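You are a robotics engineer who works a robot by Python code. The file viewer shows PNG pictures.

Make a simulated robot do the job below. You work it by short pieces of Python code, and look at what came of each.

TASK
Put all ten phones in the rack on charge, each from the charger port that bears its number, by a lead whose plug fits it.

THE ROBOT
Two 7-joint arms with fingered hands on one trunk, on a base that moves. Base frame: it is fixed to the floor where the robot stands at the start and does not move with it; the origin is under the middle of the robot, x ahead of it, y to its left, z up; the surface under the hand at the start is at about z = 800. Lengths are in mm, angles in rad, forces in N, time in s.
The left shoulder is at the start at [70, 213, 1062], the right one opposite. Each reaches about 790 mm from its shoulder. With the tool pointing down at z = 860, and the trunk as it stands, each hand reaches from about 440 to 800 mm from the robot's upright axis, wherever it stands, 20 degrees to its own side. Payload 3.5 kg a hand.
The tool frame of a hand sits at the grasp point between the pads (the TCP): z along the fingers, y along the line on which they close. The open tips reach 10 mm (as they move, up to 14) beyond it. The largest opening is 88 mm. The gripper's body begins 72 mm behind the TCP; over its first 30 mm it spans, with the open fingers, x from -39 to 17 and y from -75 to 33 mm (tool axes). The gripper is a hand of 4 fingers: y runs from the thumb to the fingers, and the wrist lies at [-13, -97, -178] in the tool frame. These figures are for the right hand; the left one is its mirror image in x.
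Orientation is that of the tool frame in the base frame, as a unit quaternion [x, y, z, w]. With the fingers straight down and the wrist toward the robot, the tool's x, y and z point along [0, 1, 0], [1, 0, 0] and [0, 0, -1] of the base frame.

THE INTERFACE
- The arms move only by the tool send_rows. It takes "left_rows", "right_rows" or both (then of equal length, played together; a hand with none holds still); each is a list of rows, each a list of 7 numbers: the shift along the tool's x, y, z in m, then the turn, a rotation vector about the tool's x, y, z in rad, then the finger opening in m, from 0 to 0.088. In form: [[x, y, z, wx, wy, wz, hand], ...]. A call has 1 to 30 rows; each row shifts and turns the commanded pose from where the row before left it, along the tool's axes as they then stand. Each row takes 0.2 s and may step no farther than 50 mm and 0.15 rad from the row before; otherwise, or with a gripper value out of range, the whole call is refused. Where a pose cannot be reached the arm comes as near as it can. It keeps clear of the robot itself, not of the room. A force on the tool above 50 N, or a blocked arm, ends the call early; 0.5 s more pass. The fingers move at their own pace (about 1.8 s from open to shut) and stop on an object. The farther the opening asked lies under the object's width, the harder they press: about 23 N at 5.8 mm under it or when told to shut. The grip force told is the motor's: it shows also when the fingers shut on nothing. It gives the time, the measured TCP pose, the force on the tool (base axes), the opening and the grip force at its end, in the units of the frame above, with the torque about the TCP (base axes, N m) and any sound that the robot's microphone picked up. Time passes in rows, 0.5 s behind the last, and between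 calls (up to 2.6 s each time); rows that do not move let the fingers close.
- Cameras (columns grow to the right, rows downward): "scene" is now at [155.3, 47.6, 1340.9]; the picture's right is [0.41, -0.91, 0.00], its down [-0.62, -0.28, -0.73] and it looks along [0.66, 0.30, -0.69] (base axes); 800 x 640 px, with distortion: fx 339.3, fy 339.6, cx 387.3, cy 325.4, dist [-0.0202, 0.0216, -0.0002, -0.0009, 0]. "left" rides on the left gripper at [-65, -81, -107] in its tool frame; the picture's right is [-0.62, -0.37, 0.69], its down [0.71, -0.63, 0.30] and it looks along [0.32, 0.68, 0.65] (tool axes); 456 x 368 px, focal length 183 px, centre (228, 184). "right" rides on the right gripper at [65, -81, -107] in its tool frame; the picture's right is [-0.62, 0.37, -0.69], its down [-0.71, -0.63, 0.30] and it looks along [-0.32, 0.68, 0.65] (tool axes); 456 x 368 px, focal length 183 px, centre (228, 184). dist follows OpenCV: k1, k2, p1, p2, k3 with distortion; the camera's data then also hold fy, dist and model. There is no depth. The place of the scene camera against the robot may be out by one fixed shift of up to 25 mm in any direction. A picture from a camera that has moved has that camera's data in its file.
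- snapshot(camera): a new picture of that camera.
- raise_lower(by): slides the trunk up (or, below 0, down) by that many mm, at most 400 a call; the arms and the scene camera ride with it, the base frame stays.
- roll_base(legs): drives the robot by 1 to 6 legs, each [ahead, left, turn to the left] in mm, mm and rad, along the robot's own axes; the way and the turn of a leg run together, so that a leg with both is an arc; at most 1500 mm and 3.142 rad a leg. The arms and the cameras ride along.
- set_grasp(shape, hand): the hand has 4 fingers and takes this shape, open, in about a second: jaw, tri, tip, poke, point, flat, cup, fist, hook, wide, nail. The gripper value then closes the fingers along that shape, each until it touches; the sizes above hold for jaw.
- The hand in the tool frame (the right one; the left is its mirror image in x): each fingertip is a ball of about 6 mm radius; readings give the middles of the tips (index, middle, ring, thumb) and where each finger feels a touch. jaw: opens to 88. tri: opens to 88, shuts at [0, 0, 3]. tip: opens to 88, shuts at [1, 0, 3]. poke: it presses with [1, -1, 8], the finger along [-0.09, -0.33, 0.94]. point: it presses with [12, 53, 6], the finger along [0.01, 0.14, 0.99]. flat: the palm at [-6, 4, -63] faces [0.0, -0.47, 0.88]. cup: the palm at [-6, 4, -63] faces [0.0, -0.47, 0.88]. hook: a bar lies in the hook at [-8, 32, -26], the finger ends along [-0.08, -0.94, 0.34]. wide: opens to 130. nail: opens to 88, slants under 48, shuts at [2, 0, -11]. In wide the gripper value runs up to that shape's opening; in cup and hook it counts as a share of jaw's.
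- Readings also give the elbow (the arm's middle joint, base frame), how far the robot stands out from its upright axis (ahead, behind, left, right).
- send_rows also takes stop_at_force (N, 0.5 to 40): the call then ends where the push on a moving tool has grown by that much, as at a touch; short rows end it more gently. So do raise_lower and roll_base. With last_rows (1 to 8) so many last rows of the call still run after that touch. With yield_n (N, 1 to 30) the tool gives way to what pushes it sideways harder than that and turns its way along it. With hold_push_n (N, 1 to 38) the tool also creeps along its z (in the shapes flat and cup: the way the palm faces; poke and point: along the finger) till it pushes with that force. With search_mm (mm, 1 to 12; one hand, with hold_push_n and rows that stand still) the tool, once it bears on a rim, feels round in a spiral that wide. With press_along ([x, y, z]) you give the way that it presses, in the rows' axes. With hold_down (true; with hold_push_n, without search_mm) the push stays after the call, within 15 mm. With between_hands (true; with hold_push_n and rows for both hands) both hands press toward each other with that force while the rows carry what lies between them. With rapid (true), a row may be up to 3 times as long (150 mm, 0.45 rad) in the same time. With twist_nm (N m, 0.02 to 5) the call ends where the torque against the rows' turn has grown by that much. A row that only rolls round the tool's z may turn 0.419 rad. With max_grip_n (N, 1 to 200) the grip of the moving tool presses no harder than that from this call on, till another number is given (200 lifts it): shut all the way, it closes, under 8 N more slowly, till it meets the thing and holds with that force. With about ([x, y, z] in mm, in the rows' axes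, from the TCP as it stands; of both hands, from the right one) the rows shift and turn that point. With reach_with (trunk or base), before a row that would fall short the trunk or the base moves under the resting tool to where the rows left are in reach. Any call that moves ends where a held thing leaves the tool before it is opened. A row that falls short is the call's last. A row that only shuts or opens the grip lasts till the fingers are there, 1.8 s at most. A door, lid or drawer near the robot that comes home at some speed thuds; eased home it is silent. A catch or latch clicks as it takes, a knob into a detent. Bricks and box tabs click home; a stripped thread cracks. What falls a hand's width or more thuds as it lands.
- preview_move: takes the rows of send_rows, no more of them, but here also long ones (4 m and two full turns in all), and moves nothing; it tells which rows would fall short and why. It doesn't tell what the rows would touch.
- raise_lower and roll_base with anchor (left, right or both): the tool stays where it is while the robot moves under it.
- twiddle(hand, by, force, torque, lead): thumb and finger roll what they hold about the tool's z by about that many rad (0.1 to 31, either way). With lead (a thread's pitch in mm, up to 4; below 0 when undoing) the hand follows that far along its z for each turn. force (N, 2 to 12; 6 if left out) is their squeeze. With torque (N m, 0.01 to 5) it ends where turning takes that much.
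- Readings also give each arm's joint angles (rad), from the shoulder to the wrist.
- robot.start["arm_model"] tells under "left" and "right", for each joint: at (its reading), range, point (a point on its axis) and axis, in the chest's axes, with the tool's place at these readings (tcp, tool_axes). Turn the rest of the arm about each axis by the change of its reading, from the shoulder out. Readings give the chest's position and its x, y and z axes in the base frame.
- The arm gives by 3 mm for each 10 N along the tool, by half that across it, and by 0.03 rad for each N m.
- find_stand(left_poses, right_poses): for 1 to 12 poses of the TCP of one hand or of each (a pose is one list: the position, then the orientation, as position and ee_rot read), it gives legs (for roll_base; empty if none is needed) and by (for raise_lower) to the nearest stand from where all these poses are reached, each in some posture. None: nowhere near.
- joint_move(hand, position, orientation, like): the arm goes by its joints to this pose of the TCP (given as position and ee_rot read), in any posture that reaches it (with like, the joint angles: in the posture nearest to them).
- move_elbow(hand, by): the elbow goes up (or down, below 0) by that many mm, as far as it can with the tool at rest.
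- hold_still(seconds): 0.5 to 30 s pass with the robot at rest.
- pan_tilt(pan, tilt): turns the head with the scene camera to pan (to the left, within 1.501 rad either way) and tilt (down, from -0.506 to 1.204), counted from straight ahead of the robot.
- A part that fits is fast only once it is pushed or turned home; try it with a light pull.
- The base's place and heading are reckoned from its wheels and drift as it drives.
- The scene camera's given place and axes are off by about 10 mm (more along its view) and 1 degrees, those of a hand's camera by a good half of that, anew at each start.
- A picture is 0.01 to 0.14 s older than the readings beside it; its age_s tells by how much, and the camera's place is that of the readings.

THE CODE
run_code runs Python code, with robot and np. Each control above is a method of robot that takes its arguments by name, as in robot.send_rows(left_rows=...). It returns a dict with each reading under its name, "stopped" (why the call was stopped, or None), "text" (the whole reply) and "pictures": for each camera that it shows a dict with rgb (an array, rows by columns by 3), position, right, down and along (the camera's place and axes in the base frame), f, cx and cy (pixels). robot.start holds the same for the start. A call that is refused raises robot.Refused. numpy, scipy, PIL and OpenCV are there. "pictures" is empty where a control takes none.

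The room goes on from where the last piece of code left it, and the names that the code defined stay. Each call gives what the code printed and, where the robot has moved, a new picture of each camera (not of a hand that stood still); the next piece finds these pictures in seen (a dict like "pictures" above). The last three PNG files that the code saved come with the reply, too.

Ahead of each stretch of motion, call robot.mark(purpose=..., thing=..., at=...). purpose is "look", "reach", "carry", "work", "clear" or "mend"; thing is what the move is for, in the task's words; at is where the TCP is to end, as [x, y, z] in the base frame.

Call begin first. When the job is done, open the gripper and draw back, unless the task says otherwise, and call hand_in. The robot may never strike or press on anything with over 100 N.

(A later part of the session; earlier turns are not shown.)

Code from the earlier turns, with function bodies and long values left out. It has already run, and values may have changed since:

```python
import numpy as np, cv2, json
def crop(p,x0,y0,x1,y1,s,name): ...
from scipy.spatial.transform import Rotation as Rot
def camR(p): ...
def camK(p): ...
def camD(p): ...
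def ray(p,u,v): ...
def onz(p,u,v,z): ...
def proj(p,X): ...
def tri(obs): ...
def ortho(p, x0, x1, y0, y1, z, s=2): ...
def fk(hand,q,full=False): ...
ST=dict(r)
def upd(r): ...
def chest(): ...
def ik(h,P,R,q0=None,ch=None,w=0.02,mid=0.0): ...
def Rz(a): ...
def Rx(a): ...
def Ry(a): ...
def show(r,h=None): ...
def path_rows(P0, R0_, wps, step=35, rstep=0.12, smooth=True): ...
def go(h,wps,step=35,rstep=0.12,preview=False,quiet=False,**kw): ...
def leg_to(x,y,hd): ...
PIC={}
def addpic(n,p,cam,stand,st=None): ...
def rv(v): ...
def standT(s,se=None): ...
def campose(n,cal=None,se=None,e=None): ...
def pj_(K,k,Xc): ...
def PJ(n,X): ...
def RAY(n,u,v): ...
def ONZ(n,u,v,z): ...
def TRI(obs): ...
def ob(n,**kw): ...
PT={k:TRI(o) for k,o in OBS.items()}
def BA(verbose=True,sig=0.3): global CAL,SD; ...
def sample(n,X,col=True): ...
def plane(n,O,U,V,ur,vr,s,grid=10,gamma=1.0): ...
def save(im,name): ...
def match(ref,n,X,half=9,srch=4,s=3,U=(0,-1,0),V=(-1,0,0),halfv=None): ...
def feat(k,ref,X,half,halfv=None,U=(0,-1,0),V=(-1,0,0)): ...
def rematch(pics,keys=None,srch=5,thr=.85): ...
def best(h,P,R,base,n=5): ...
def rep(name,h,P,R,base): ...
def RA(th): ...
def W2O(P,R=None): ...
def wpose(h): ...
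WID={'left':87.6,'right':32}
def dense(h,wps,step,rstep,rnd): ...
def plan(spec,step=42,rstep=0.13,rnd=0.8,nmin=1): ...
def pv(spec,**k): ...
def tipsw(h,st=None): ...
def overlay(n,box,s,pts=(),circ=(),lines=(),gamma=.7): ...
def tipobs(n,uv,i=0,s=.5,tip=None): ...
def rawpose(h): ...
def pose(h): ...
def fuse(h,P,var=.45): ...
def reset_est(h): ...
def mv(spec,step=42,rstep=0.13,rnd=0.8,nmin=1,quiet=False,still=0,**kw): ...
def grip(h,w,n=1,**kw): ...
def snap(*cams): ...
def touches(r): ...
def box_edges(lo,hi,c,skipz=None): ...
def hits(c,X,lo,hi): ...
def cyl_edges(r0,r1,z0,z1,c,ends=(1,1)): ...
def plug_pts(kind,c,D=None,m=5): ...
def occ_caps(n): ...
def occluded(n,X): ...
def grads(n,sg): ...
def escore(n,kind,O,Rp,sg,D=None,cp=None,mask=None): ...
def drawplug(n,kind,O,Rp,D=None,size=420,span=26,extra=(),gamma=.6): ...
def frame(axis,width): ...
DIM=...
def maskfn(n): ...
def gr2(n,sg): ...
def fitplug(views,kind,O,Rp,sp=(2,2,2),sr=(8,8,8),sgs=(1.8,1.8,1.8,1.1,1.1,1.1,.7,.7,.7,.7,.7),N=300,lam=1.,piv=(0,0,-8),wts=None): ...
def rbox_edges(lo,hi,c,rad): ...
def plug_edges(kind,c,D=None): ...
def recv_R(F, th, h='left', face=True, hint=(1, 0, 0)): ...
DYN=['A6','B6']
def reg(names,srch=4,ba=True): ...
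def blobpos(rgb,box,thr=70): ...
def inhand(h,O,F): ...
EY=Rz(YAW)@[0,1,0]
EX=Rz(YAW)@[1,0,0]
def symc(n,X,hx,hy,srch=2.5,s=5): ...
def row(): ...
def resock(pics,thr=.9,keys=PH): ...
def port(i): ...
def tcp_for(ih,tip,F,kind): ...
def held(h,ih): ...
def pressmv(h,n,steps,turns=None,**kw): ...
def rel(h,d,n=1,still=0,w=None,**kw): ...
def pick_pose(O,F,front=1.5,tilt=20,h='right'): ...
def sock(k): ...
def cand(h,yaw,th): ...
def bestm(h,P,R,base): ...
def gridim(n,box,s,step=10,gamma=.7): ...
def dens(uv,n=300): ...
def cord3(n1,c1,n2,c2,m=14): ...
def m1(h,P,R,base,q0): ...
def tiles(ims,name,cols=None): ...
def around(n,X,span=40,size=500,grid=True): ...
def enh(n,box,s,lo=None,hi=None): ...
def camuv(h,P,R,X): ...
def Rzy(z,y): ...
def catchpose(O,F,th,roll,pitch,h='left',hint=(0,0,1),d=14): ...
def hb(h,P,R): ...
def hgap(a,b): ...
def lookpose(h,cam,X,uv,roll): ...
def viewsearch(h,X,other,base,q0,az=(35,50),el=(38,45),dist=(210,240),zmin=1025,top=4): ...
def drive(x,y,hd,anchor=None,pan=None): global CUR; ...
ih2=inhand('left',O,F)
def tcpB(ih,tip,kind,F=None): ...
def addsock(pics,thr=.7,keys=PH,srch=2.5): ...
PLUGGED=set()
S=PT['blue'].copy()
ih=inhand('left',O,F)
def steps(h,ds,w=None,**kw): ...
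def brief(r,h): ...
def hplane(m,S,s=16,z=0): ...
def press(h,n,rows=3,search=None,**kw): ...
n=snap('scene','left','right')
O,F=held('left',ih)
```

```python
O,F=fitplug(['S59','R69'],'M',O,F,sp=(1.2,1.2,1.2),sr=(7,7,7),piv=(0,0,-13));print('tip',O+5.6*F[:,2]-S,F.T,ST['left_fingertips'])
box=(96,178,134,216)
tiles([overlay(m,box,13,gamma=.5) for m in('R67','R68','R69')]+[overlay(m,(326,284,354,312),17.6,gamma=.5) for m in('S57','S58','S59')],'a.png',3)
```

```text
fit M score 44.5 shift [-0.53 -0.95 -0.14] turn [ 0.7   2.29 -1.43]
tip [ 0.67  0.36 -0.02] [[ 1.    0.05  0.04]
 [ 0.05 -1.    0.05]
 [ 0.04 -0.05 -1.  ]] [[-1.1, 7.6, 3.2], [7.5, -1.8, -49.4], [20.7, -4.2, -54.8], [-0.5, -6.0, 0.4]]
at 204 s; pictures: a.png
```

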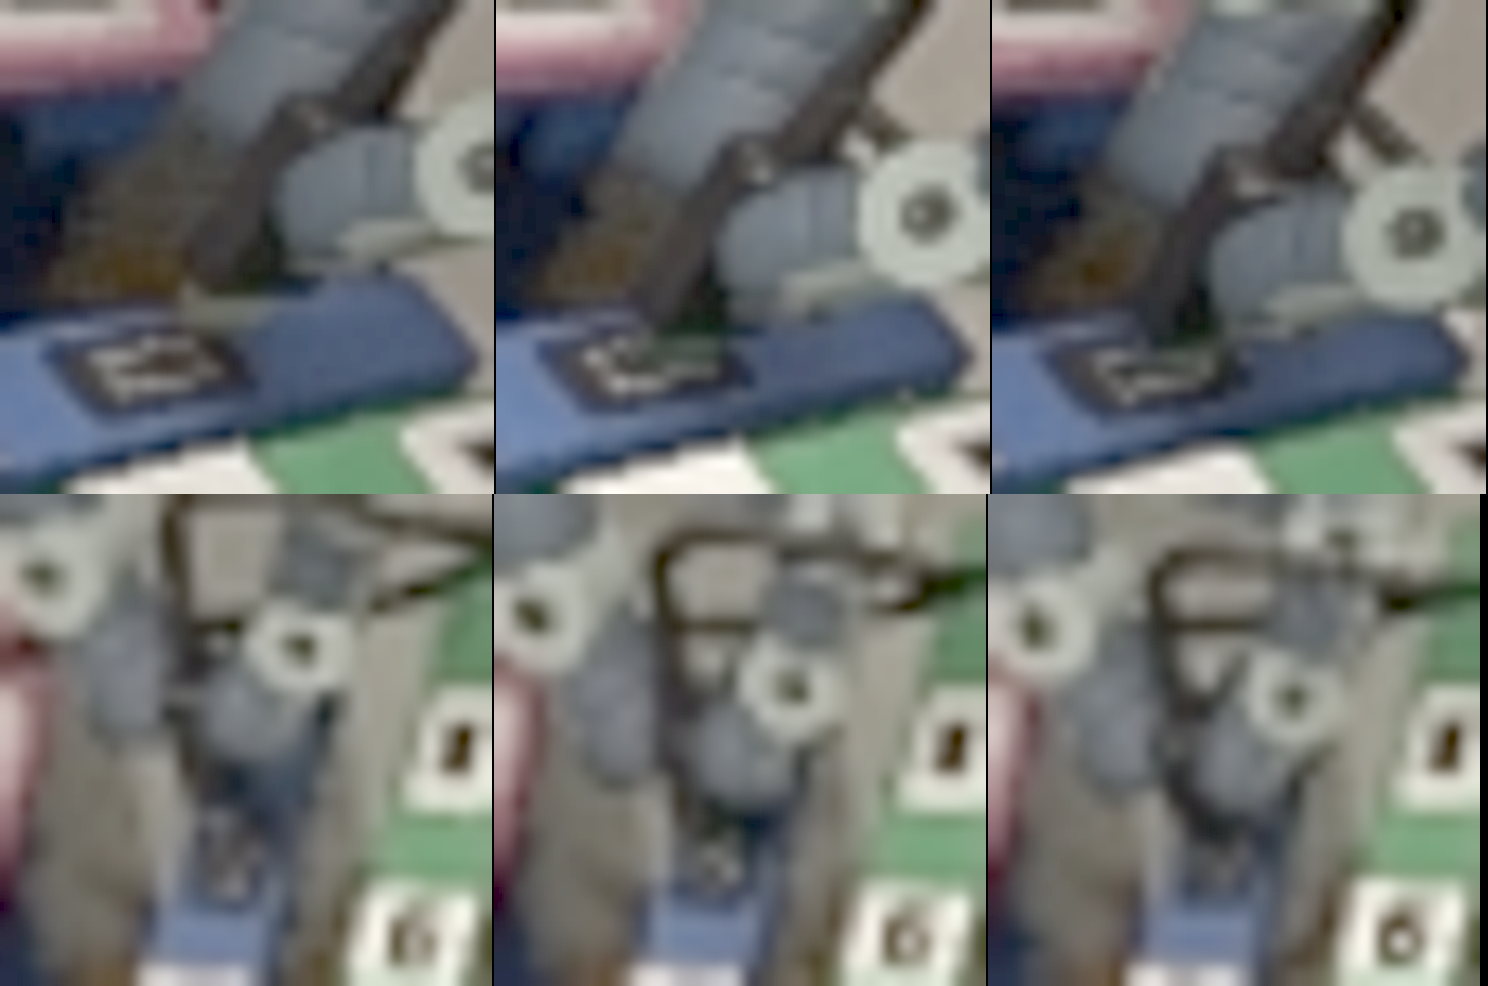

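```python
r=steps('left',[[0,0,4],[0,0,2.5],[-1.9,-.6,0],[0,0,0]])
n=snap('scene','left','right');reg(n);PIC[n[2]]['e']=PIC['R67']['e'].copy()
O,F=fitplug([n[0],n[2]],'M',O+[-1.9,-.6,2],F,sp=(1.2,1.2,1.2),sr=(5,5,5),piv=(0,0,-13));print('tip',O+5.6*F[:,2]-S,F.T,ST['left_fingertips']);ih=inhand('left',O,F)
def rect(m,c,hx,hy): 
    q=[c+EX*a*hx+EY*b*hy for a,b in((1,1),(1,-1),(-1,-1),(-1,1))];return [(q[i],q[(i+1)%4]) for i in range(4)]
E,_,_=plug_edges('M',F.T@(campose(n[2])[1]-O));L=[(O+F@p,O+F@q) for p,q,_,_ in E]
tiles([overlay(n[2],box,16,gamma=.5),overlay(n[2],box,16,gamma=.5,lines=L+rect(n[2],S,8,4.7)+rect(n[2],S,3.8,1.3)),overlay(n[0],(326,284,354,312),21,gamma=.5)],'a.png',3)
```

```text
left [686.6 558.5 968.7] F [0.8, -1.0, 0.8] w 5.7 g 19.8 t 204.8  ['left_touch: [[-0.8, 5.5, 2.2], -, -, [0.2, -2.2, 1.9]]']
   moved [-0.35  0.78  0.55]
snap ['S60', 'L61', 'R70']
{'S60': (24, array([ 0.2, -0. , -0.1,  0. ,  1.6,  0.6])), 'L61': (11, array([ 0. , -0.3, -0.2, -0.1, -0.7, -0.6])), 'R70': (0, array([0., 0., 0., 0., 0., 0.]))}
fit M score 50.0 shift [-0.38 -0.09  0.41] turn [-2.9  -0.14  0.99]
tip [-1.61 -1.13  1.62] [[ 1.    0.03  0.04]
 [ 0.03 -0.99  0.1 ]
 [ 0.04 -0.1  -0.99]] [[-1.1, 7.6, 3.2], [7.5, -1.8, -49.4], [20.7, -4.2, -54.8], [1.5, -5.5, 1.4]]
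in hand left [ 5.63  2.69 12.67] axis [0.49 0.06 0.87] width [ 0.87 -0.04 -0.48]
at 205 s; pictures: scene, a.png
```

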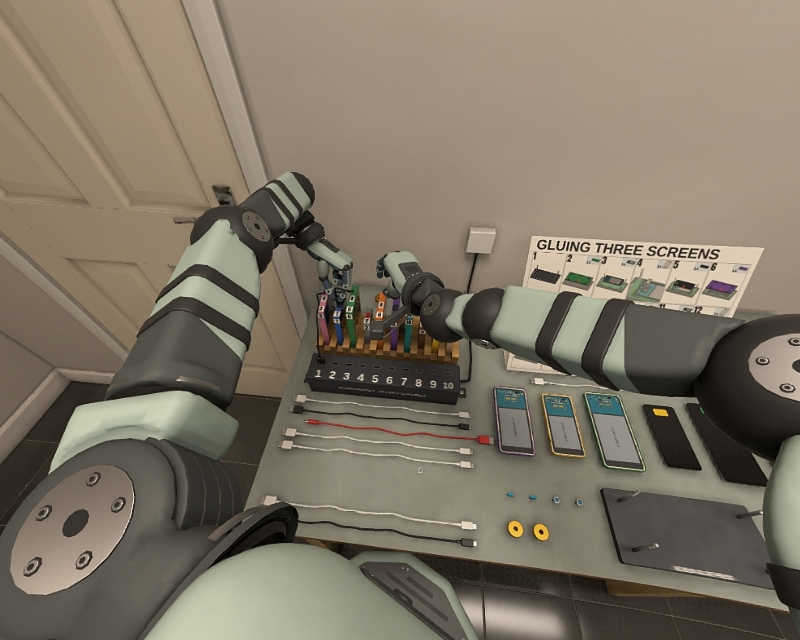

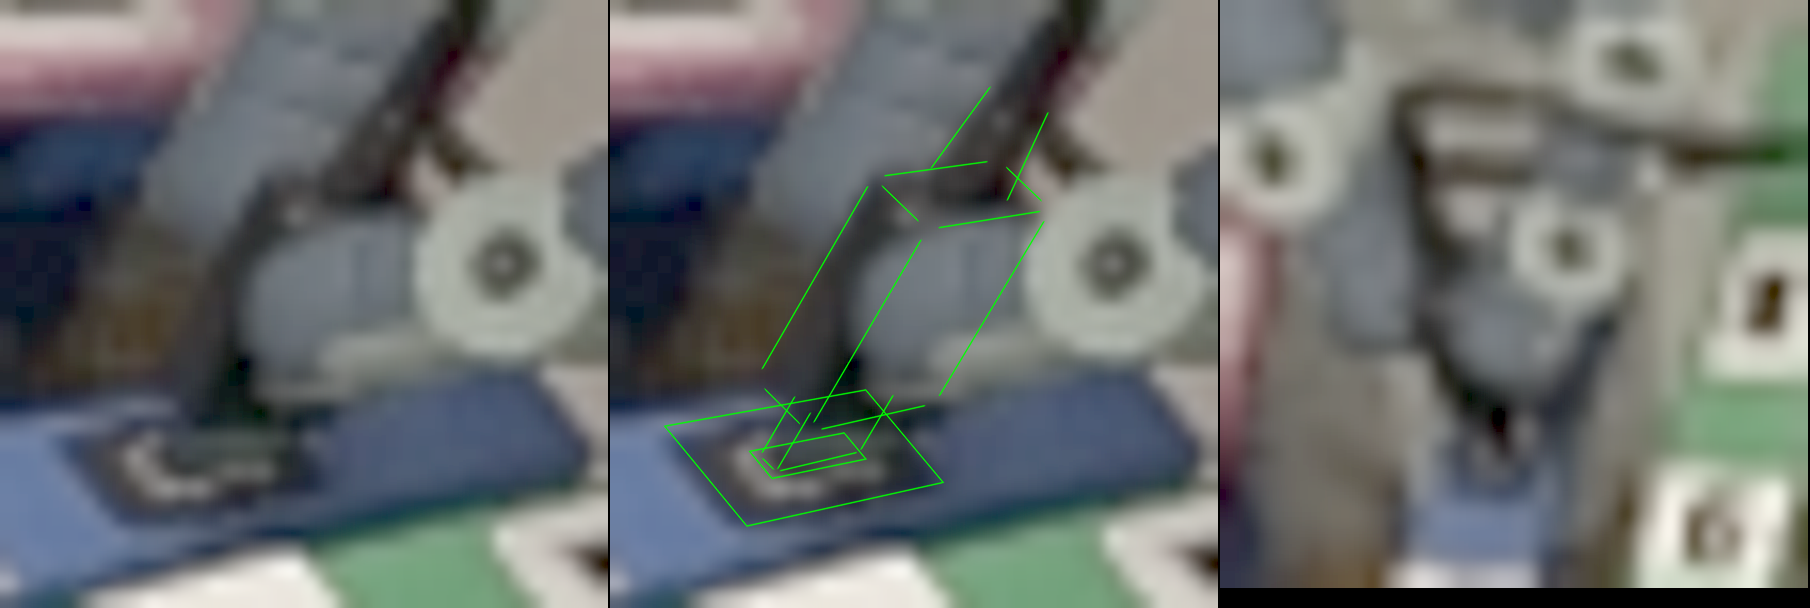

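```python
def hplane2(m,S,s=16,lo=30,hi=150,ur=(-10,10),vr=(-14,12)):
    us=np.arange(ur[0],ur[1],1/s);vs=np.arange(vr[0],vr[1],1/s);X=S+us[None,:,None]*-EY+vs[:,None,None]*-EX
    im=(np.clip((sample(m,X).astype(float)-lo)/(hi-lo),0,1)*255).astype(np.uint8).copy()
    f=lambda u,v:(int((u-ur[0])*s),int((v-vr[0])*s))
    for a,b in((1.3,3.8),(4.7,8)):
        for su in(1,-1):
            for sv in(1,-1): cv2.circle(im,f(su*a,sv*b),2,(255,0,0),-1)
    cv2.putText(im,m,(3,14),0,.5,(255,255,0),1);return im
tiles([hplane2(m,S,lo=40,hi=140) for m in('L46','L58','L59','L60','L61')]+[hplane2(m,S,lo=10,hi=120) for m in('R66','R67','R68','R69','R70')],'a.png',5)
print(campose('L61')[1]-S,campose('R70')[1]-S,campose('S60')[1]-S)
```

```text
[-10.07  93.75 146.32] [-163.28 -108.36  155.68] [-469.91 -171.35  527.03]
at 205 s; pictures: a.png
```

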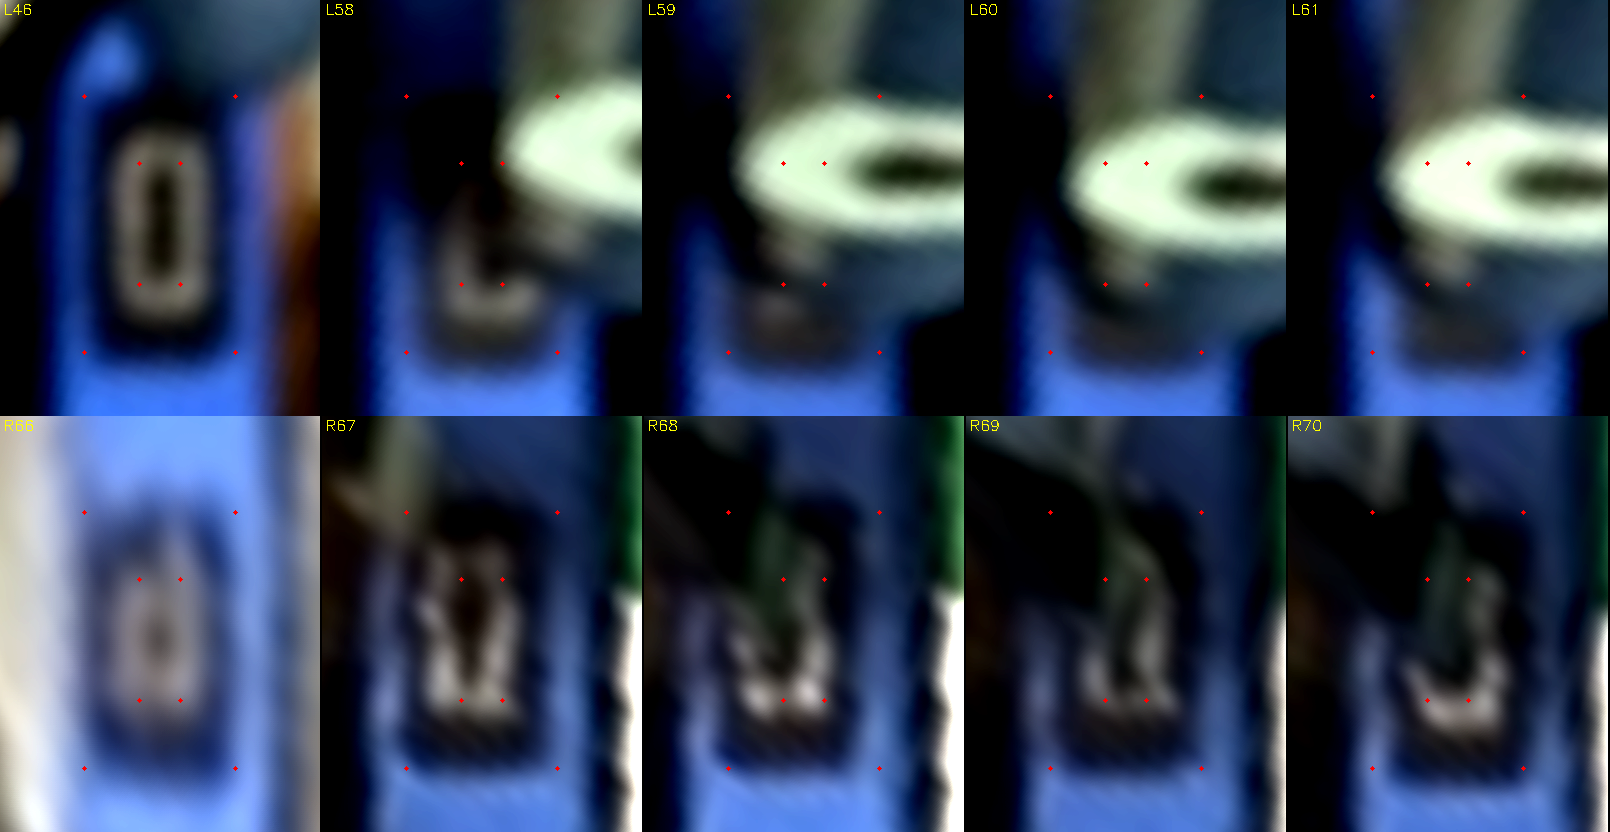

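```python
r=steps('left',[[0,0,2.5],[0,0,0]])
n=snap('scene','left','right');reg(n);PIC[n[2]]['e']=PIC['R67']['e'].copy()
O,F=held('left',ih2)
O,F=fitplug([n[0],n[2]],'M',O,F,sp=(1.,1.,1.),sr=(5,5,5),piv=(0,0,-13));print('tip',O+5.6*F[:,2]-S,F.T,ST['left_fingertips']);ih=inhand('left',O,F)
E,_,_=plug_edges('M',F.T@(campose(n[2])[1]-O));L=[(O+F@p,O+F@q) for p,q,_,_ in E]
tiles([overlay(n[2],box,16,gamma=.5),overlay(n[2],box,16,gamma=.5,lines=L+rect(n[2],S,8,4.7)+rect(n[2],S,3.8,1.3)),overlay(n[0],(326,284,354,312),21,gamma=.5)],'a.png',3)
```

```text
left [685.6 558.1 971.1] F [0.7, 0.8, -1.3] w 5.1 g 20.3 t 205.7  ['left_touch: [[-0.4, 3.5, 2.4], -, -, [2.2, -2.6, 3.3]]']
   moved [ 0.41 -1.    2.35]
snap ['S61', 'L62', 'R71']
{'S61': (25, array([ 0.2, -0. , -0.2,  0. ,  1.4,  0.5])), 'L62': (11, array([ 0.2,  0.6,  0.1, -0.9,  0.2,  0.7])), 'R71': (0, array([0., 0., 0., 0., 0., 0.]))}
fit M score 42.8 shift [ 0.34 -0.39 -0.43] turn [-3.96  2.49 -0.2 ]
tip [-0.5  -0.55  2.84] [[ 1.    0.03  0.04]
 [ 0.03 -1.    0.07]
 [ 0.04 -0.07 -1.  ]] [[-1.1, 7.6, 3.2], [7.5, -1.8, -49.4], [20.7, -4.2, -54.8], [2.5, -5.8, 0.9]]
in hand left [ 7.48  1.66 13.18] axis [0.49 0.03 0.87] width [ 0.87 -0.03 -0.49]
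at 206 s; pictures: scene, a.png
```

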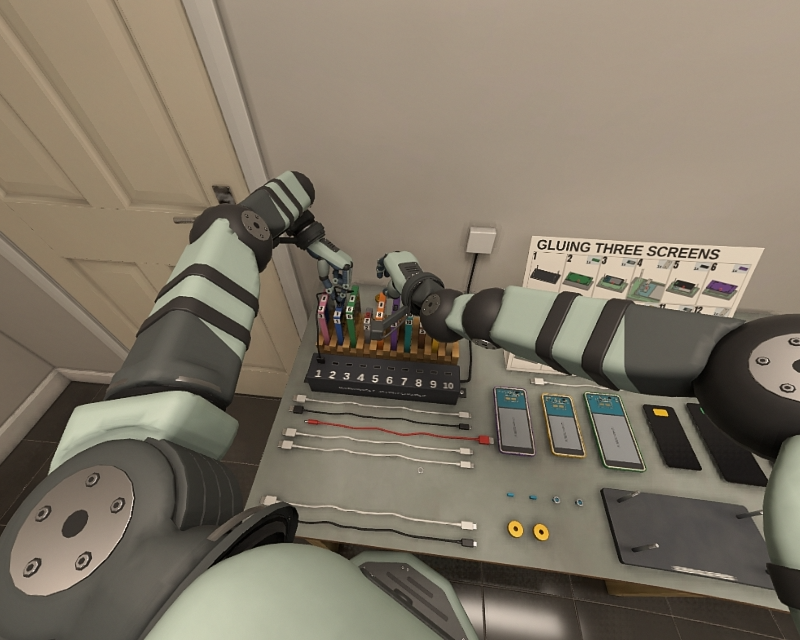

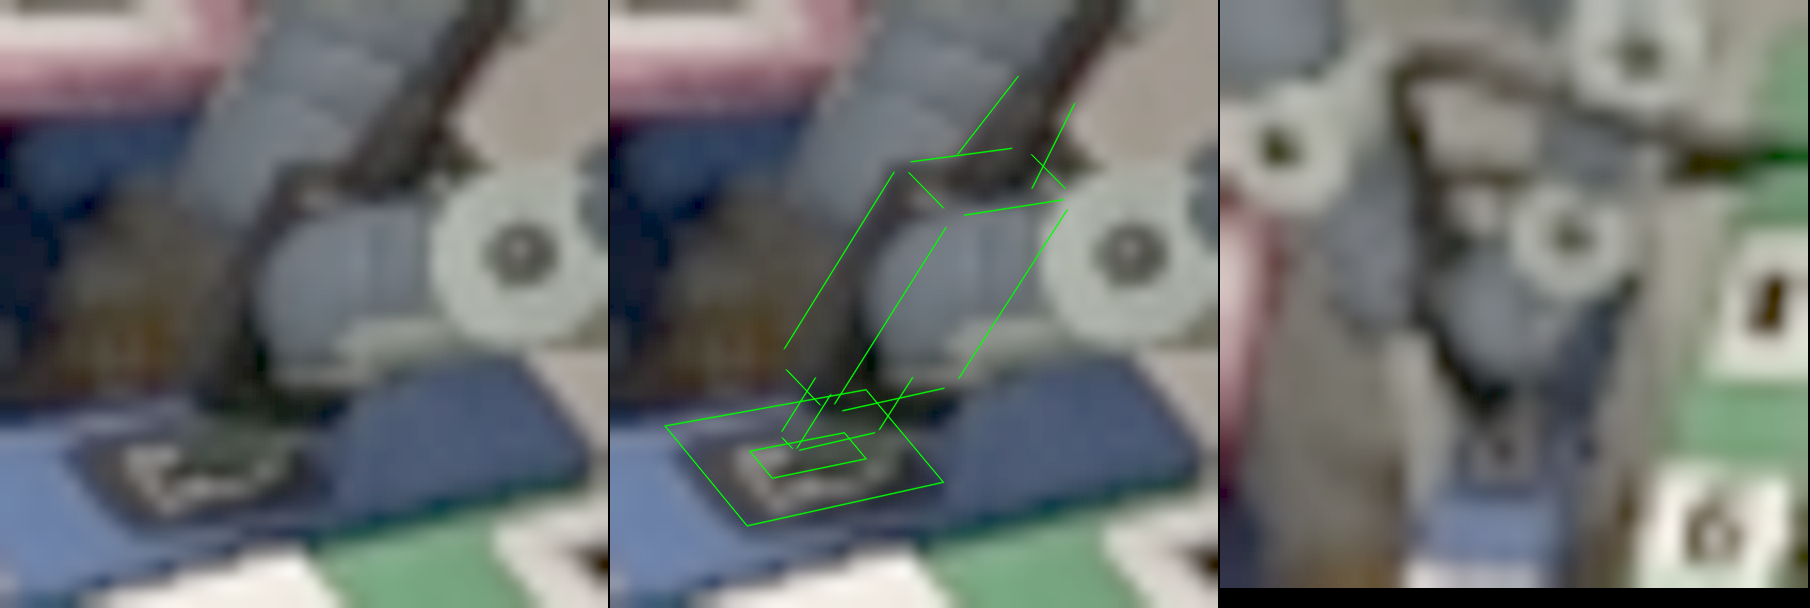

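```python
def adjust(h,d,turn,about,ds=(),**kw):
    # shift d and world turn (deg) about a world point, then further world steps ds
    P,R=wpose(h);Q=rv(np.radians(turn));Pn=about+np.array(d,float)+Q@(P-about);Rn=Q@R;w=WID[h]/1000
    rows=[[*map(float,R.T@(Pn-P)/1000),*map(float,Rot.from_matrix(R.T@Rn).as_rotvec()),w]]+[[*map(float,Rn.T@np.array(s,float)/1000),0,0,0,w] for s in ds]
    r=upd(robot.send_rows(**{h+'_rows':rows},**kw));reset_est(h);brief(r,h);print('   moved',wpose(h)[0]-P);return r
tip=O+5.6*F[:,2];t=np.degrees(np.cross([.045,-.05,-1],[0,0,-1]));print(t)
r=adjust('left',[-1.3,-.2,0],t,tip,[[0,0,0]]+[[0,0,-1.2]]*7,stop_at_force=4)
n=snap('scene','left','right');reg(n);PIC[n[2]]['e']=PIC['R67']['e'].copy()
O,F=held('left',ih)
O,F=fitplug([n[0],n[2]],'M',O,F,sp=(1.,1.,1.),sr=(4,4,4),piv=(0,0,-13));print('tip',O+5.6*F[:,2]-S,F.T,ST['left_fingertips'])
E,_,_=plug_edges('M',F.T@(campose(n[2])[1]-O));L=[(O+F@p,O+F@q) for p,q,_,_ in E]
tiles([overlay(n[2],box,16,gamma=.5),overlay(n[2],box,16,gamma=.5,lines=L+rect(n[2],S,8,4.7)+rect(n[2],S,3.8,1.3)),overlay(n[0],(326,284,354,312),21,gamma=.5)],'a.png',3)
```

```text
[2.86 2.58 0.  ]
left [685.3 555.9 968.7] F [1.2, -0.1, 1.2] w 6.0 g 20.3 t 207.8 stopped in row 8 (left hand): the force on the tool changed by as much ['left_touch: [[-0.8, 3.9, 2.3], -, -, [-1.1, -2.9, 1.8]]']
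   moved [ 0.45 -2.61 -2.61]
snap ['S62', 'L63', 'R72']
{'S62': (25, array([ 0.2, -0. , -0.1,  0.1,  1.4,  0.6])), 'L63': (11, array([ 0.3,  0.6, -0.4, -0.7,  0.2,  0.4])), 'R72': (0, array([0., 0., 0., 0., 0., 0.]))}
fit M score 40.3 shift [-0.51 -1.2  -0.44] turn [-0.07 -1.34  2.03]
tip [-2.59 -1.1   0.46] [[ 1.   -0.01 -0.02]
 [-0.01 -1.    0.02]
 [-0.02 -0.02 -1.  ]] [[-1.1, 7.6, 3.2], [7.5, -1.8, -49.4], [20.7, -4.2, -54.8], [-1.0, -5.7, 0.8]]
at 208 s; pictures: scene, a.png
```

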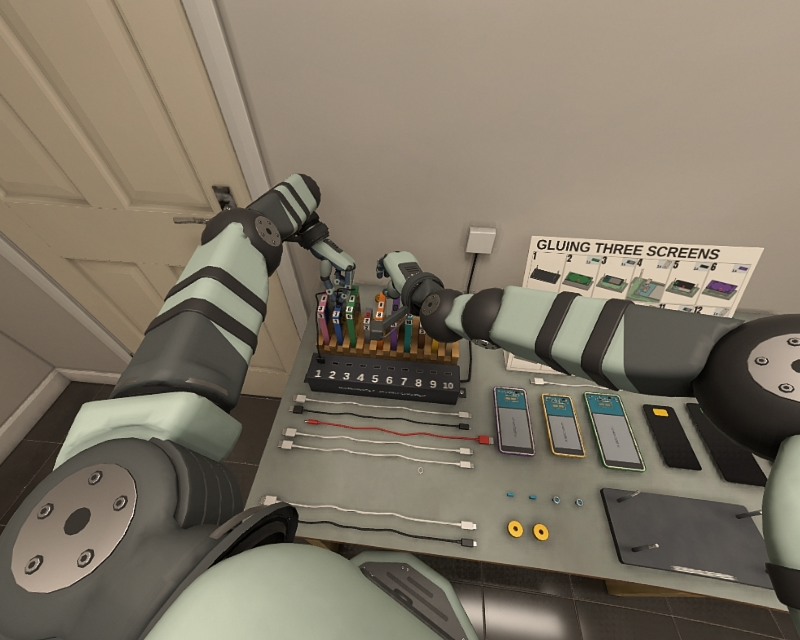

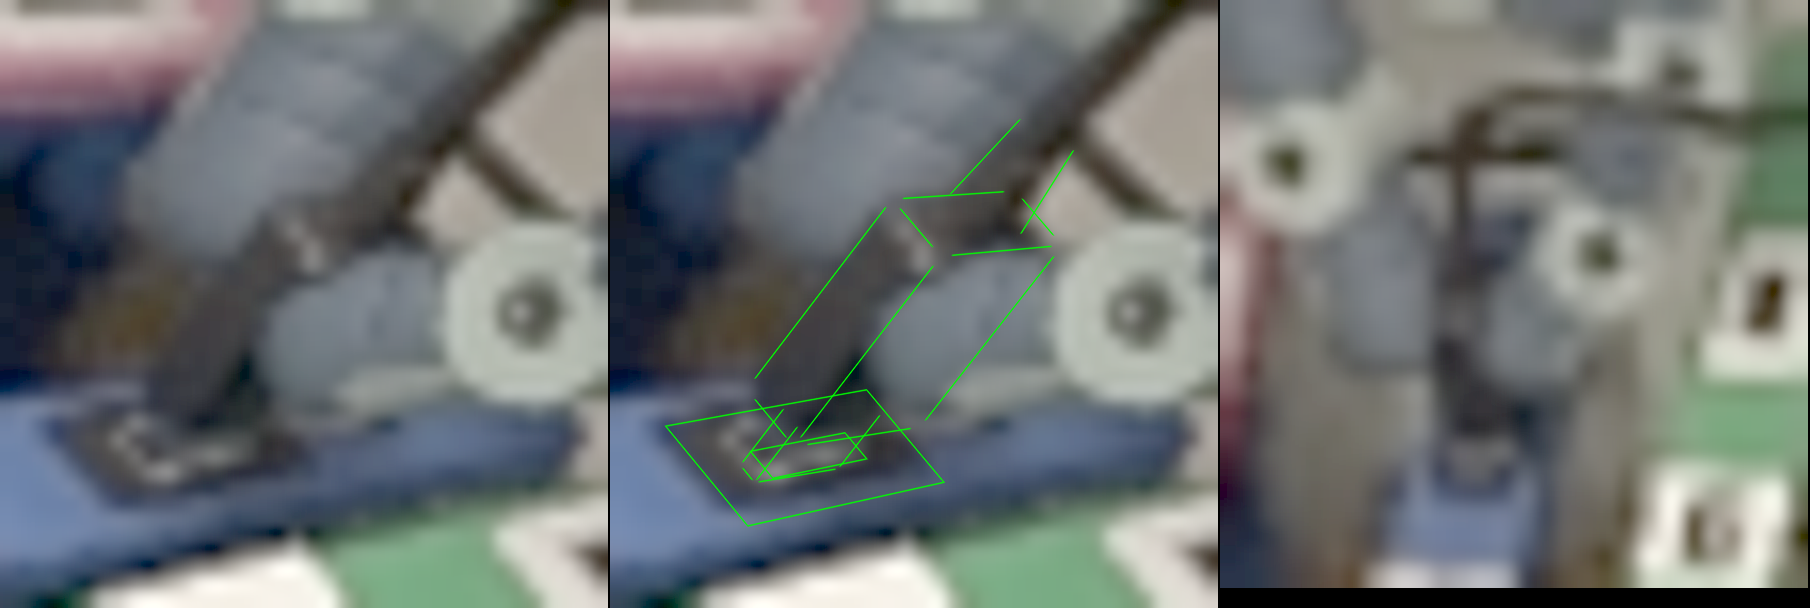

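```python
for wv in(0,.1,.2):
    Fi=frame([0,wv,-1],[1,0,0]);P,R=wpose('left');c0=P+R@[0,.8,2.]
    O,F=fitplug(['S62','R72'],'M',c0+13*Fi[:,2],Fi,sp=(1.2,.8,1.2),sr=(6,6,4),piv=(0,0,-13));print('tip',O+5.6*F[:,2]-S,F[:,2],F[:,0])
def shiftof(m0,m1_,X,hx=7,hy=5):
    uv,c=match(m0,m1_,X,hy,4,U=-EY,V=-EX,halfv=hx);return None if uv is None else ((ONZ(m1_,*uv,X[2])-X)[:2].round(2),round(c,2))
for a,bs in(('R67',['R68','R69','R70','R71','R72']),('S57',['S58','S59','S60','S61','S62']),('L58',['L59','L60','L61','L62','L63'])):
    for k in('blue','green','pink'):
        print(a,k,[shiftof(a,b,PT[k]-EX*26,9,7) for b in bs])
tiles([drawplug(m,'M',O,F,size=420,span=26,extra=[(S,1)],gamma=.5) for m in('S62','R72','L63')],'a.png')
```

```text
fit M score 43.6 shift [-0.36 -0.64 -0.75] turn [ 3.13 -1.06 -0.45]
tip [-3.46  0.28  1.23] [-0.02  0.05 -1.  ] [ 1.    0.01 -0.02]
fit M score 43.4 shift [-0.56 -0.62 -0.39] turn [-1.11  1.66  0.17]
tip [-2.77  0.69  0.96] [ 0.03  0.08 -1.  ] [ 1.   -0.01  0.03]
fit M score 42.3 shift [-0.5  -0.63 -0.18] turn [-5.94  2.22 -0.1 ]
tip [-2.53  0.94  0.84] [ 0.04  0.09 -0.99] [ 1.   -0.    0.04]
R67 blue [(array([0.03, 0.69]), 0.95), (array([ 0.06, -0.54]), 0.98), (array([-0.75, -1.24]), 0.96), (array([-0.84, -1.93]), 0.96), (array([-0.69,  0.6 ]), 0.96)]
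R67 green [(array([0.09, 0.17]), 0.99), (array([-0.1 , -0.45]), 0.99), (array([-0.71, -0.43]), 0.99), (array([-0.7 , -0.56]), 0.99), (array([-0.38, -0.47]), 0.99)]
R67 pink [(array([0.  , 0.28]), 0.94), (array([-0.25, -0.59]), 0.95), (array([-0.78, -0.33]), 0.88), (array([-0.77, -0.44]), 0.86), (array([-0.51, -0.43]), 0.71)]
S57 blue [(array([0.24, 0.44]), 0.96), (array([-0.36, -0.08]), 0.97), (array([-0.03, -0.71]), 0.93), (array([-0.19, -1.39]), 0.95), (array([-0.47,  1.  ]), 0.93)]
S57 green [(array([-0.05,  0.03]), 1.0), (array([-0.24, -0.07]), 0.96), (array([-0.01,  0.02]), 1.0), (array([-0.15,  0.05]), 0.98), (array([-0.03,  0.  ]), 0.99)]
S57 pink [(array([-0.27,  0.44]), 0.88), (array([-0.47,  0.34]), 0.87), (array([-0.2 ,  0.53]), 0.78), (array([-0.16,  0.6 ]), 0.72), (array([-0.23,  0.5 ]), 0.56)]
L58 blue [(array([-0.12,  0.74]), 0.98), (array([-0.08, -0.27]), 0.97), (array([-0.16, -0.64]), 0.98), (array([-0.37, -1.28]), 0.97), (array([-0.52,  0.94]), 0.97)]
L58 green [(array([-0.08,  0.37]), 0.99), (array([-0.11, -0.31]), 0.99), (array([-0.14,  0.26]), 0.99), (array([-0.06,  0.14]), 0.99), (array([-0.09,  0.04]), 0.99)]
L58 pink [(array([-0.17,  0.64]), 0.91), (array([-0.12,  0.11]), 0.91), (array([-0.28,  0.74]), 0.79), (array([-0.17,  0.77]), 0.75), None]
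at 208 s; pictures: a.png
```

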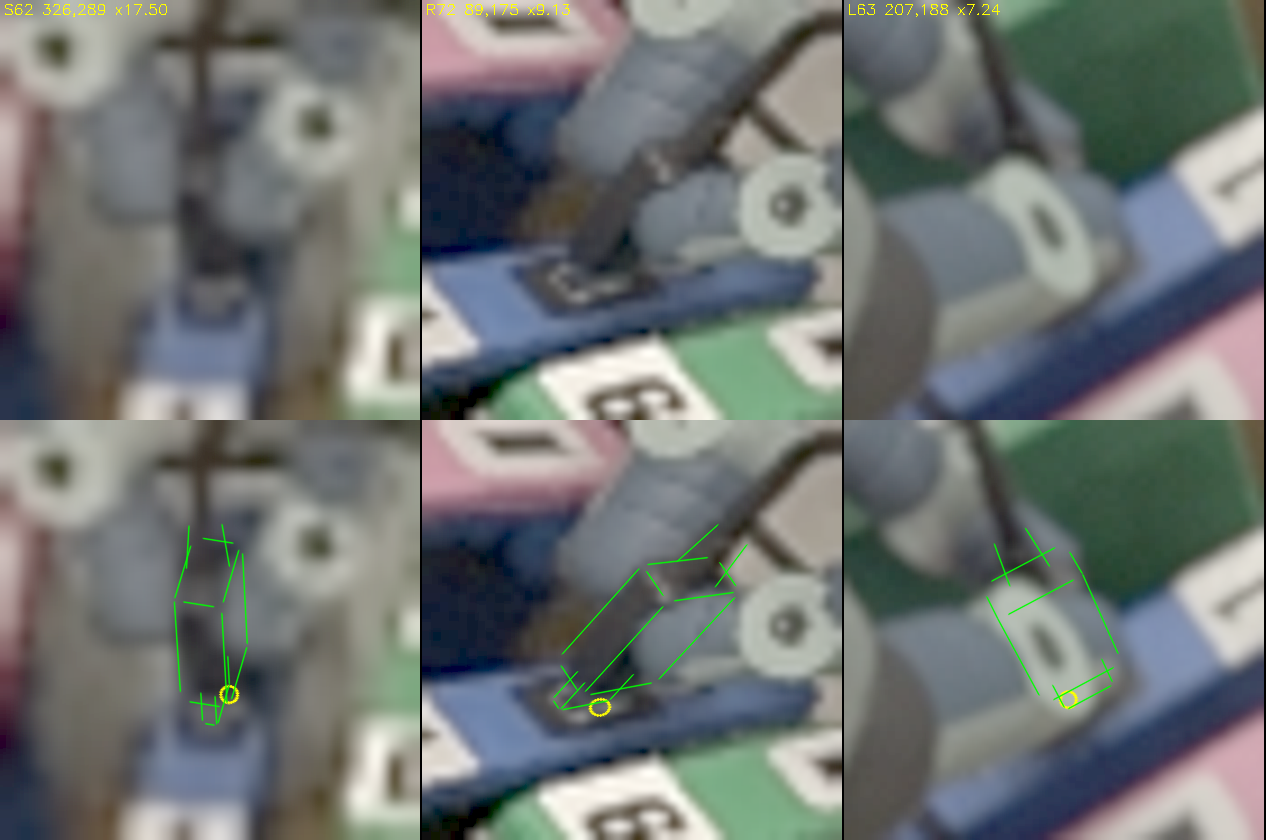

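```python
def pressmv(h,n,ds,turns=None,**kw):
    P,R=wpose(h);d=R.T@np.array([0,0,-1.]);turns=turns or [(0,0,0)]*len(ds)
    rows=[[*map(float,R.T@np.array(s,float)/1000),*map(float,R.T@np.radians(t)),WID[h]/1000] for s,t in zip(ds,turns)]
    r=upd(robot.send_rows(**{h+'_rows':rows},hold_push_n=n,press_along=[float(x) for x in d],**kw));reset_est(h);brief(r,h);print('   moved',wpose(h)[0]-P);return r
r=pressmv('left',15,[[0.3,1.2,0]]+[[0,0,0]]*6)
n=snap('scene','left','right');reg(n);PIC[n[2]]['e']=PIC['R67']['e'].copy()
print([(shiftof(a,b,PT['blue']-EX*26,9,7),shiftof(a,b,PT['green']-EX*26,9,7)) for a,b in zip(('S57','L58','R67'),n)])
tiles([overlay(n[2],box,16,gamma=.5),overlay(n[0],(326,284,354,312),21,gamma=.5),overlay(n[1],(200,185,260,245),10,gamma=.5)],'a.png',3)
```

```text
left [686.2 558.3 962. ] F [0.3, -1.3, 13.3] w 6.1 g 20.0 t 209.3  ['left_mean force: [-0.38, -1.72, 9.89]', 'left_touch: [[-1.4, 4.1, 1.5], -, -, [-0.6, -3.0, 2.5]]', 'heard: snap']
   moved [ 1.62  2.51 -6.64]
snap ['S63', 'L64', 'R73']
{'S63': (25, array([0.1, 0. , 0. , 0.1, 1.4, 0.6])), 'L64': (11, array([ 0. , -0. , -0.1,  0.1, -0.8, -0.5])), 'R73': (0, array([0., 0., 0., 0., 0., 0.]))}
[((array([-0.89,  1.09]), 0.93), (array([-0.06, -0.07]), 0.97)), ((array([-0.42,  1.07]), 0.97), (array([ 0.01, -0.08]), 0.99)), ((array([-0.73,  0.57]), 0.97), (array([-0.4 , -0.47]), 0.99))]
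at 209 s; pictures: scene, left, a.png
```

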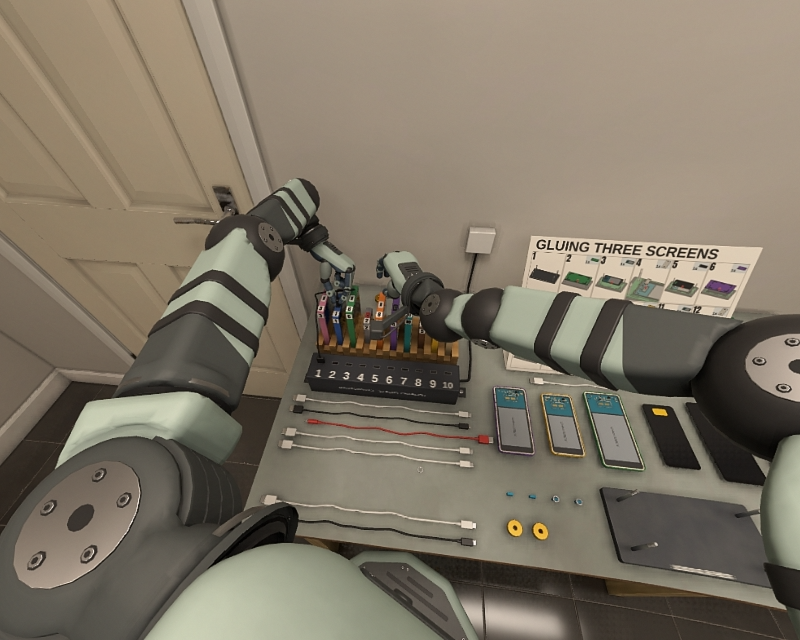

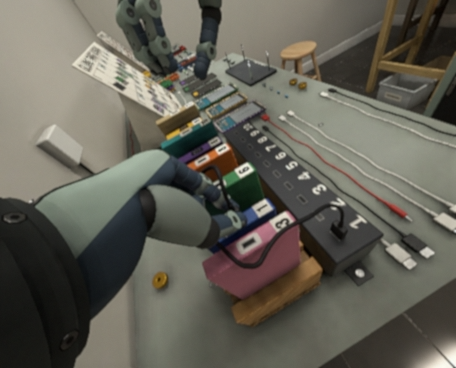

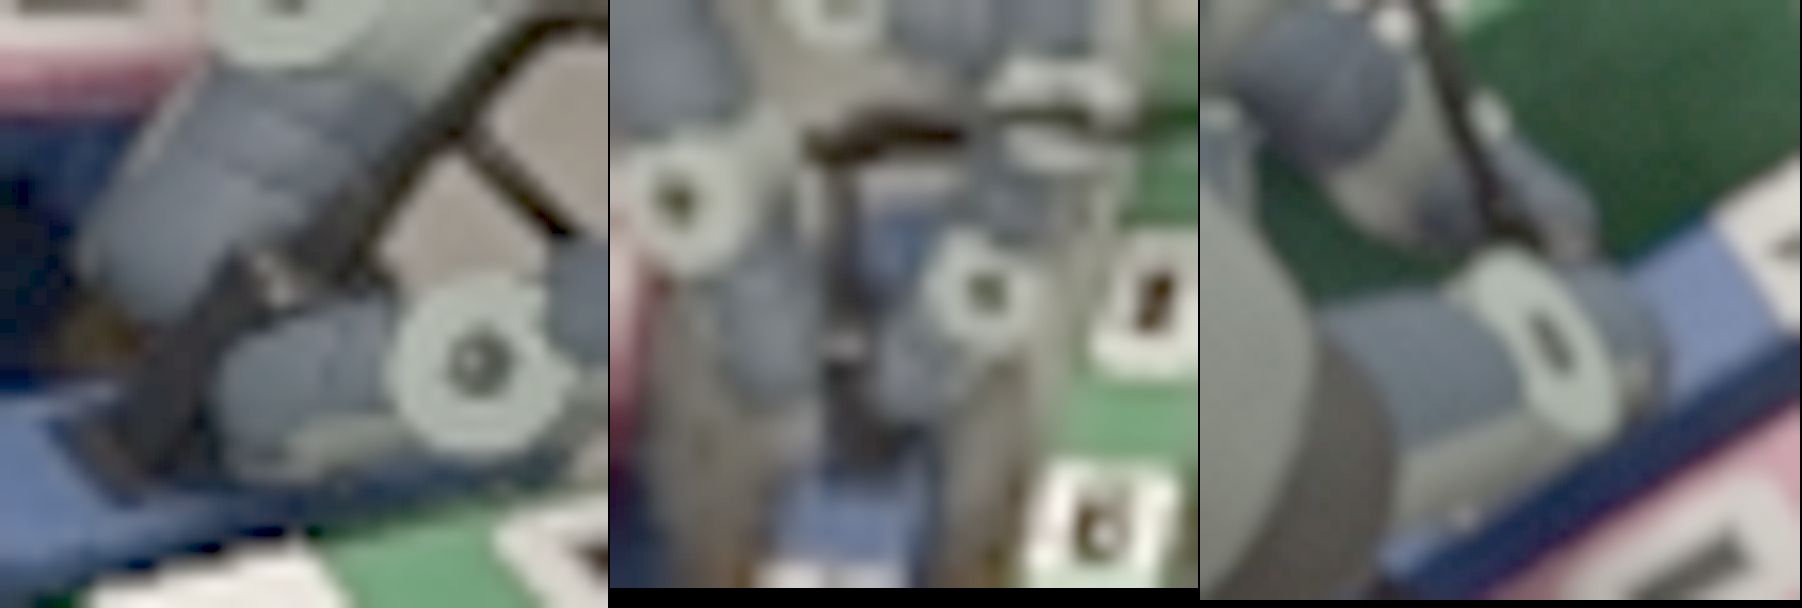

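```python
r=steps('left',[[0,0,5],[0,0,3.5],[0,0,2],[0,0,0],[0,0,0],[0,0,0]])
m=snap('right')[0];PIC[m]['e']=PIC['R67']['e'].copy();print(shiftof('R67',m,PT['blue']-EX*26,9,7))
robot.mark(purpose='clear',thing='phone plug in phone 1',at=[700,556,1050])
r=steps('left',[[0,0,-1],[0,0,0]],w=15)
r=steps('left',[[1,0,8],[4,0,16],[6,0,25],[3,0,30]],w=20)
PLUGGED.add('blue')
n=snap('scene','left','right');tiles([overlay(m,box,12,gamma=.5)]+[around(k,S+[-20,0,20],90,456,False) for k in n],'a.png')
```

```text
left [685.7 557.  966.9] F [-0.3, -0.5, -2.4] w 5.6 g 20.2 t 210.8  ['left_mean force: [0.16, -0.28, -1.95]', 'left_touch: [[-1.8, 4.8, 1.7], -, -, [1.7, -2.6, 1.3]]']
   moved [ 0.33 -0.66  4.3 ]
snap ['R74']
(array([1.33, 2.03]), 0.97)
left [685.7 557.3 966.5] F [-0.2, -0.3, -0.5] w 10.8 g 0.1 t 211.7  ['left_touch: [[0.5, 3.9, 1.8], -, -, -]']
   moved [-0.   0.3 -0.4]
left [ 700.6  560.5 1045.1] F [-0.4, 0.2, -0.2] w 18.2 g 0.1 t 213.1  []
   moved [14.87  3.14 78.6 ]
snap ['S64', 'L65', 'R75']
at 213 s; pictures: scene, left, a.png
```

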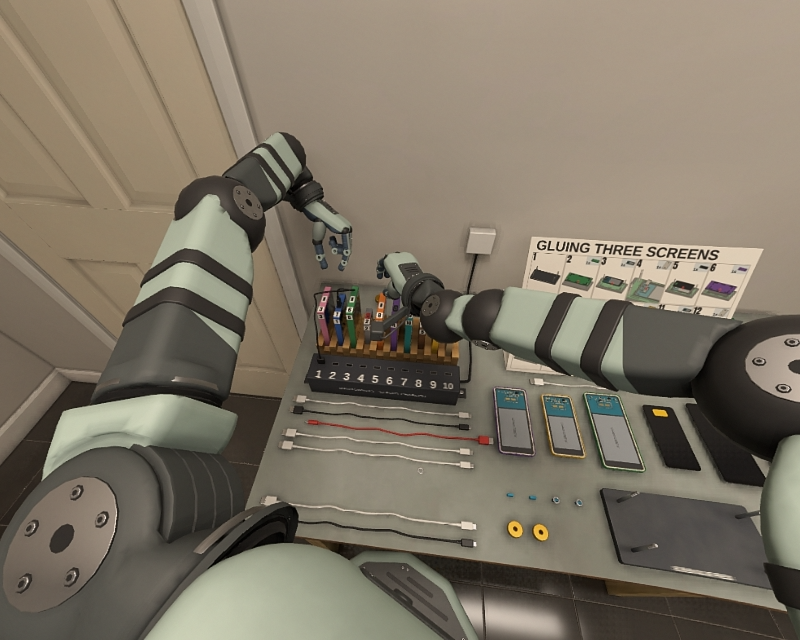

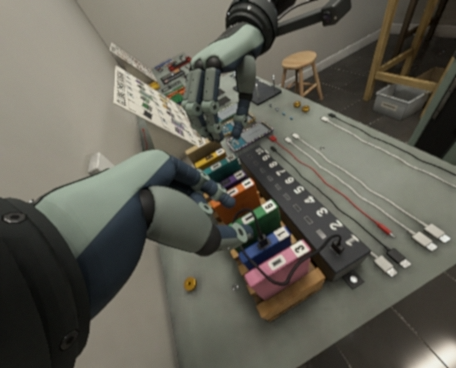

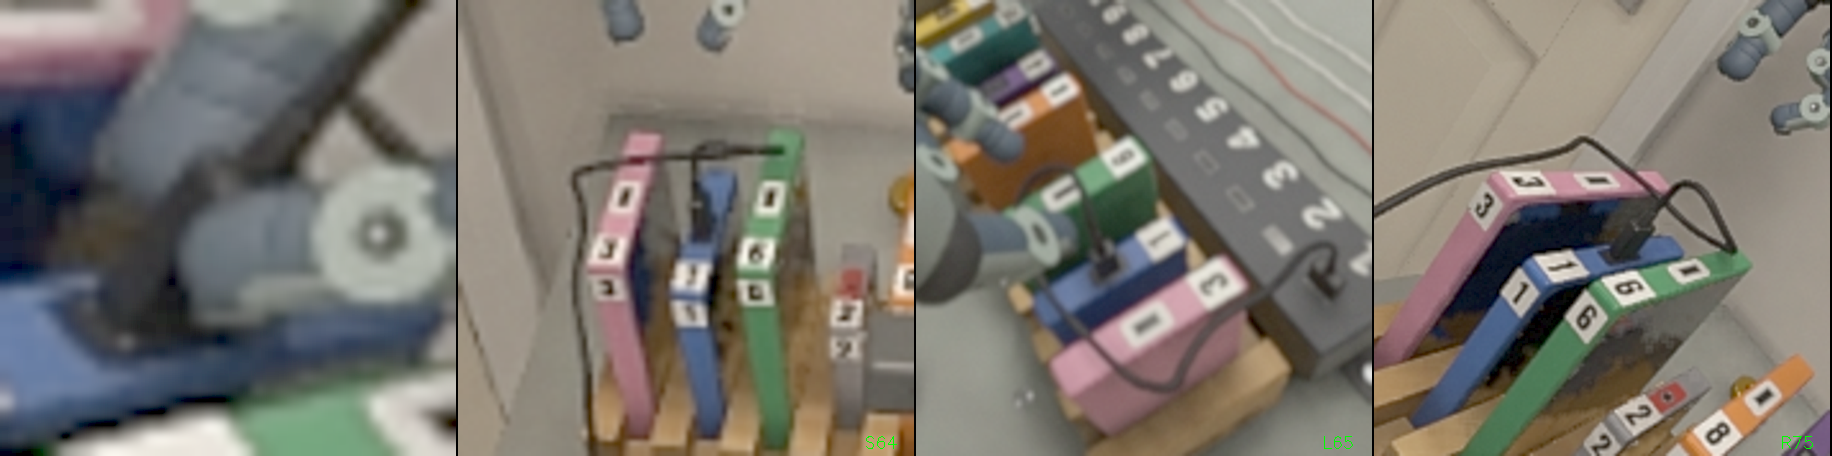

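```python
reg(n);print({k:PT[k].round(1).tolist() for k in PT if k[0] in 'AB' and len(k)<4},DYN)
def tableplug(kind,C,ax,views,sp=(2,.3,2),sr=(1,6,1)):
    T=DIM[kind]['T'];ax=np.array(ax,float);ax/=np.linalg.norm(ax);F=frame(ax,np.cross(ax,[0,0,1]));O=np.r_[C[:2],800.3+T/2]+ax*DIM[kind]['L']/2
    O,F=fitplug(views,kind,O,F,sp=sp,sr=sr,piv=(0,0,-10));print(kind,'centre',O-F[:,2]*DIM[kind]['L']/2,'axis',F[:,2]);return O,F
O,F=tableplug('A',np.array([491,232]),[0,-1,0],['S64','S55','S42','S0'])
tiles([drawplug(m,'A',O,F,size=300,span=45) for m in['S64','S55','S0']],'a.png')
```

```text
{'S64': (24, array([ 0.1, -0. , -0.1,  0. ,  1.3,  0.7])), 'L65': (10, array([ 0.1,  0.2, -0. , -0.4,  0.2,  0.3])), 'R75': (0, array([0., 0., 0., 0., 0., 0.]))}
{'A1': [531.0, 622.5, 807.6], 'B1': [538.3, 272.3, 806.8], 'A2': [505.5, 621.4, 804.4], 'B2': [514.1, 272.4, 803.9], 'A3': [490.0, 232.6, 804.8], 'B3': [482.1, 582.5, 805.3], 'A4': [454.2, 620.4, 807.7], 'B4': [462.1, 271.3, 806.6], 'A5': [428.4, 619.8, 807.8], 'B5': [437.0, 270.1, 806.7], 'A6': [359.8, 582.3, 804.1], 'B6': [367.2, 232.8, 803.3], 'A7': [327.3, 618.0, 807.1], 'B7': [335.2, 268.3, 806.6], 'A8': [301.8, 617.6, 804.2], 'B8': [309.8, 267.6, 804.1]} ['A6', 'B6']
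fit A score 123.3 shift [ 0.67 -0.06 -1.55] turn [ 0.19 -3.44 -0.  ]
A centre [490.34 233.55 803.96] axis [ 0.06 -1.    0.  ]
at 213 s; pictures: a.png
```

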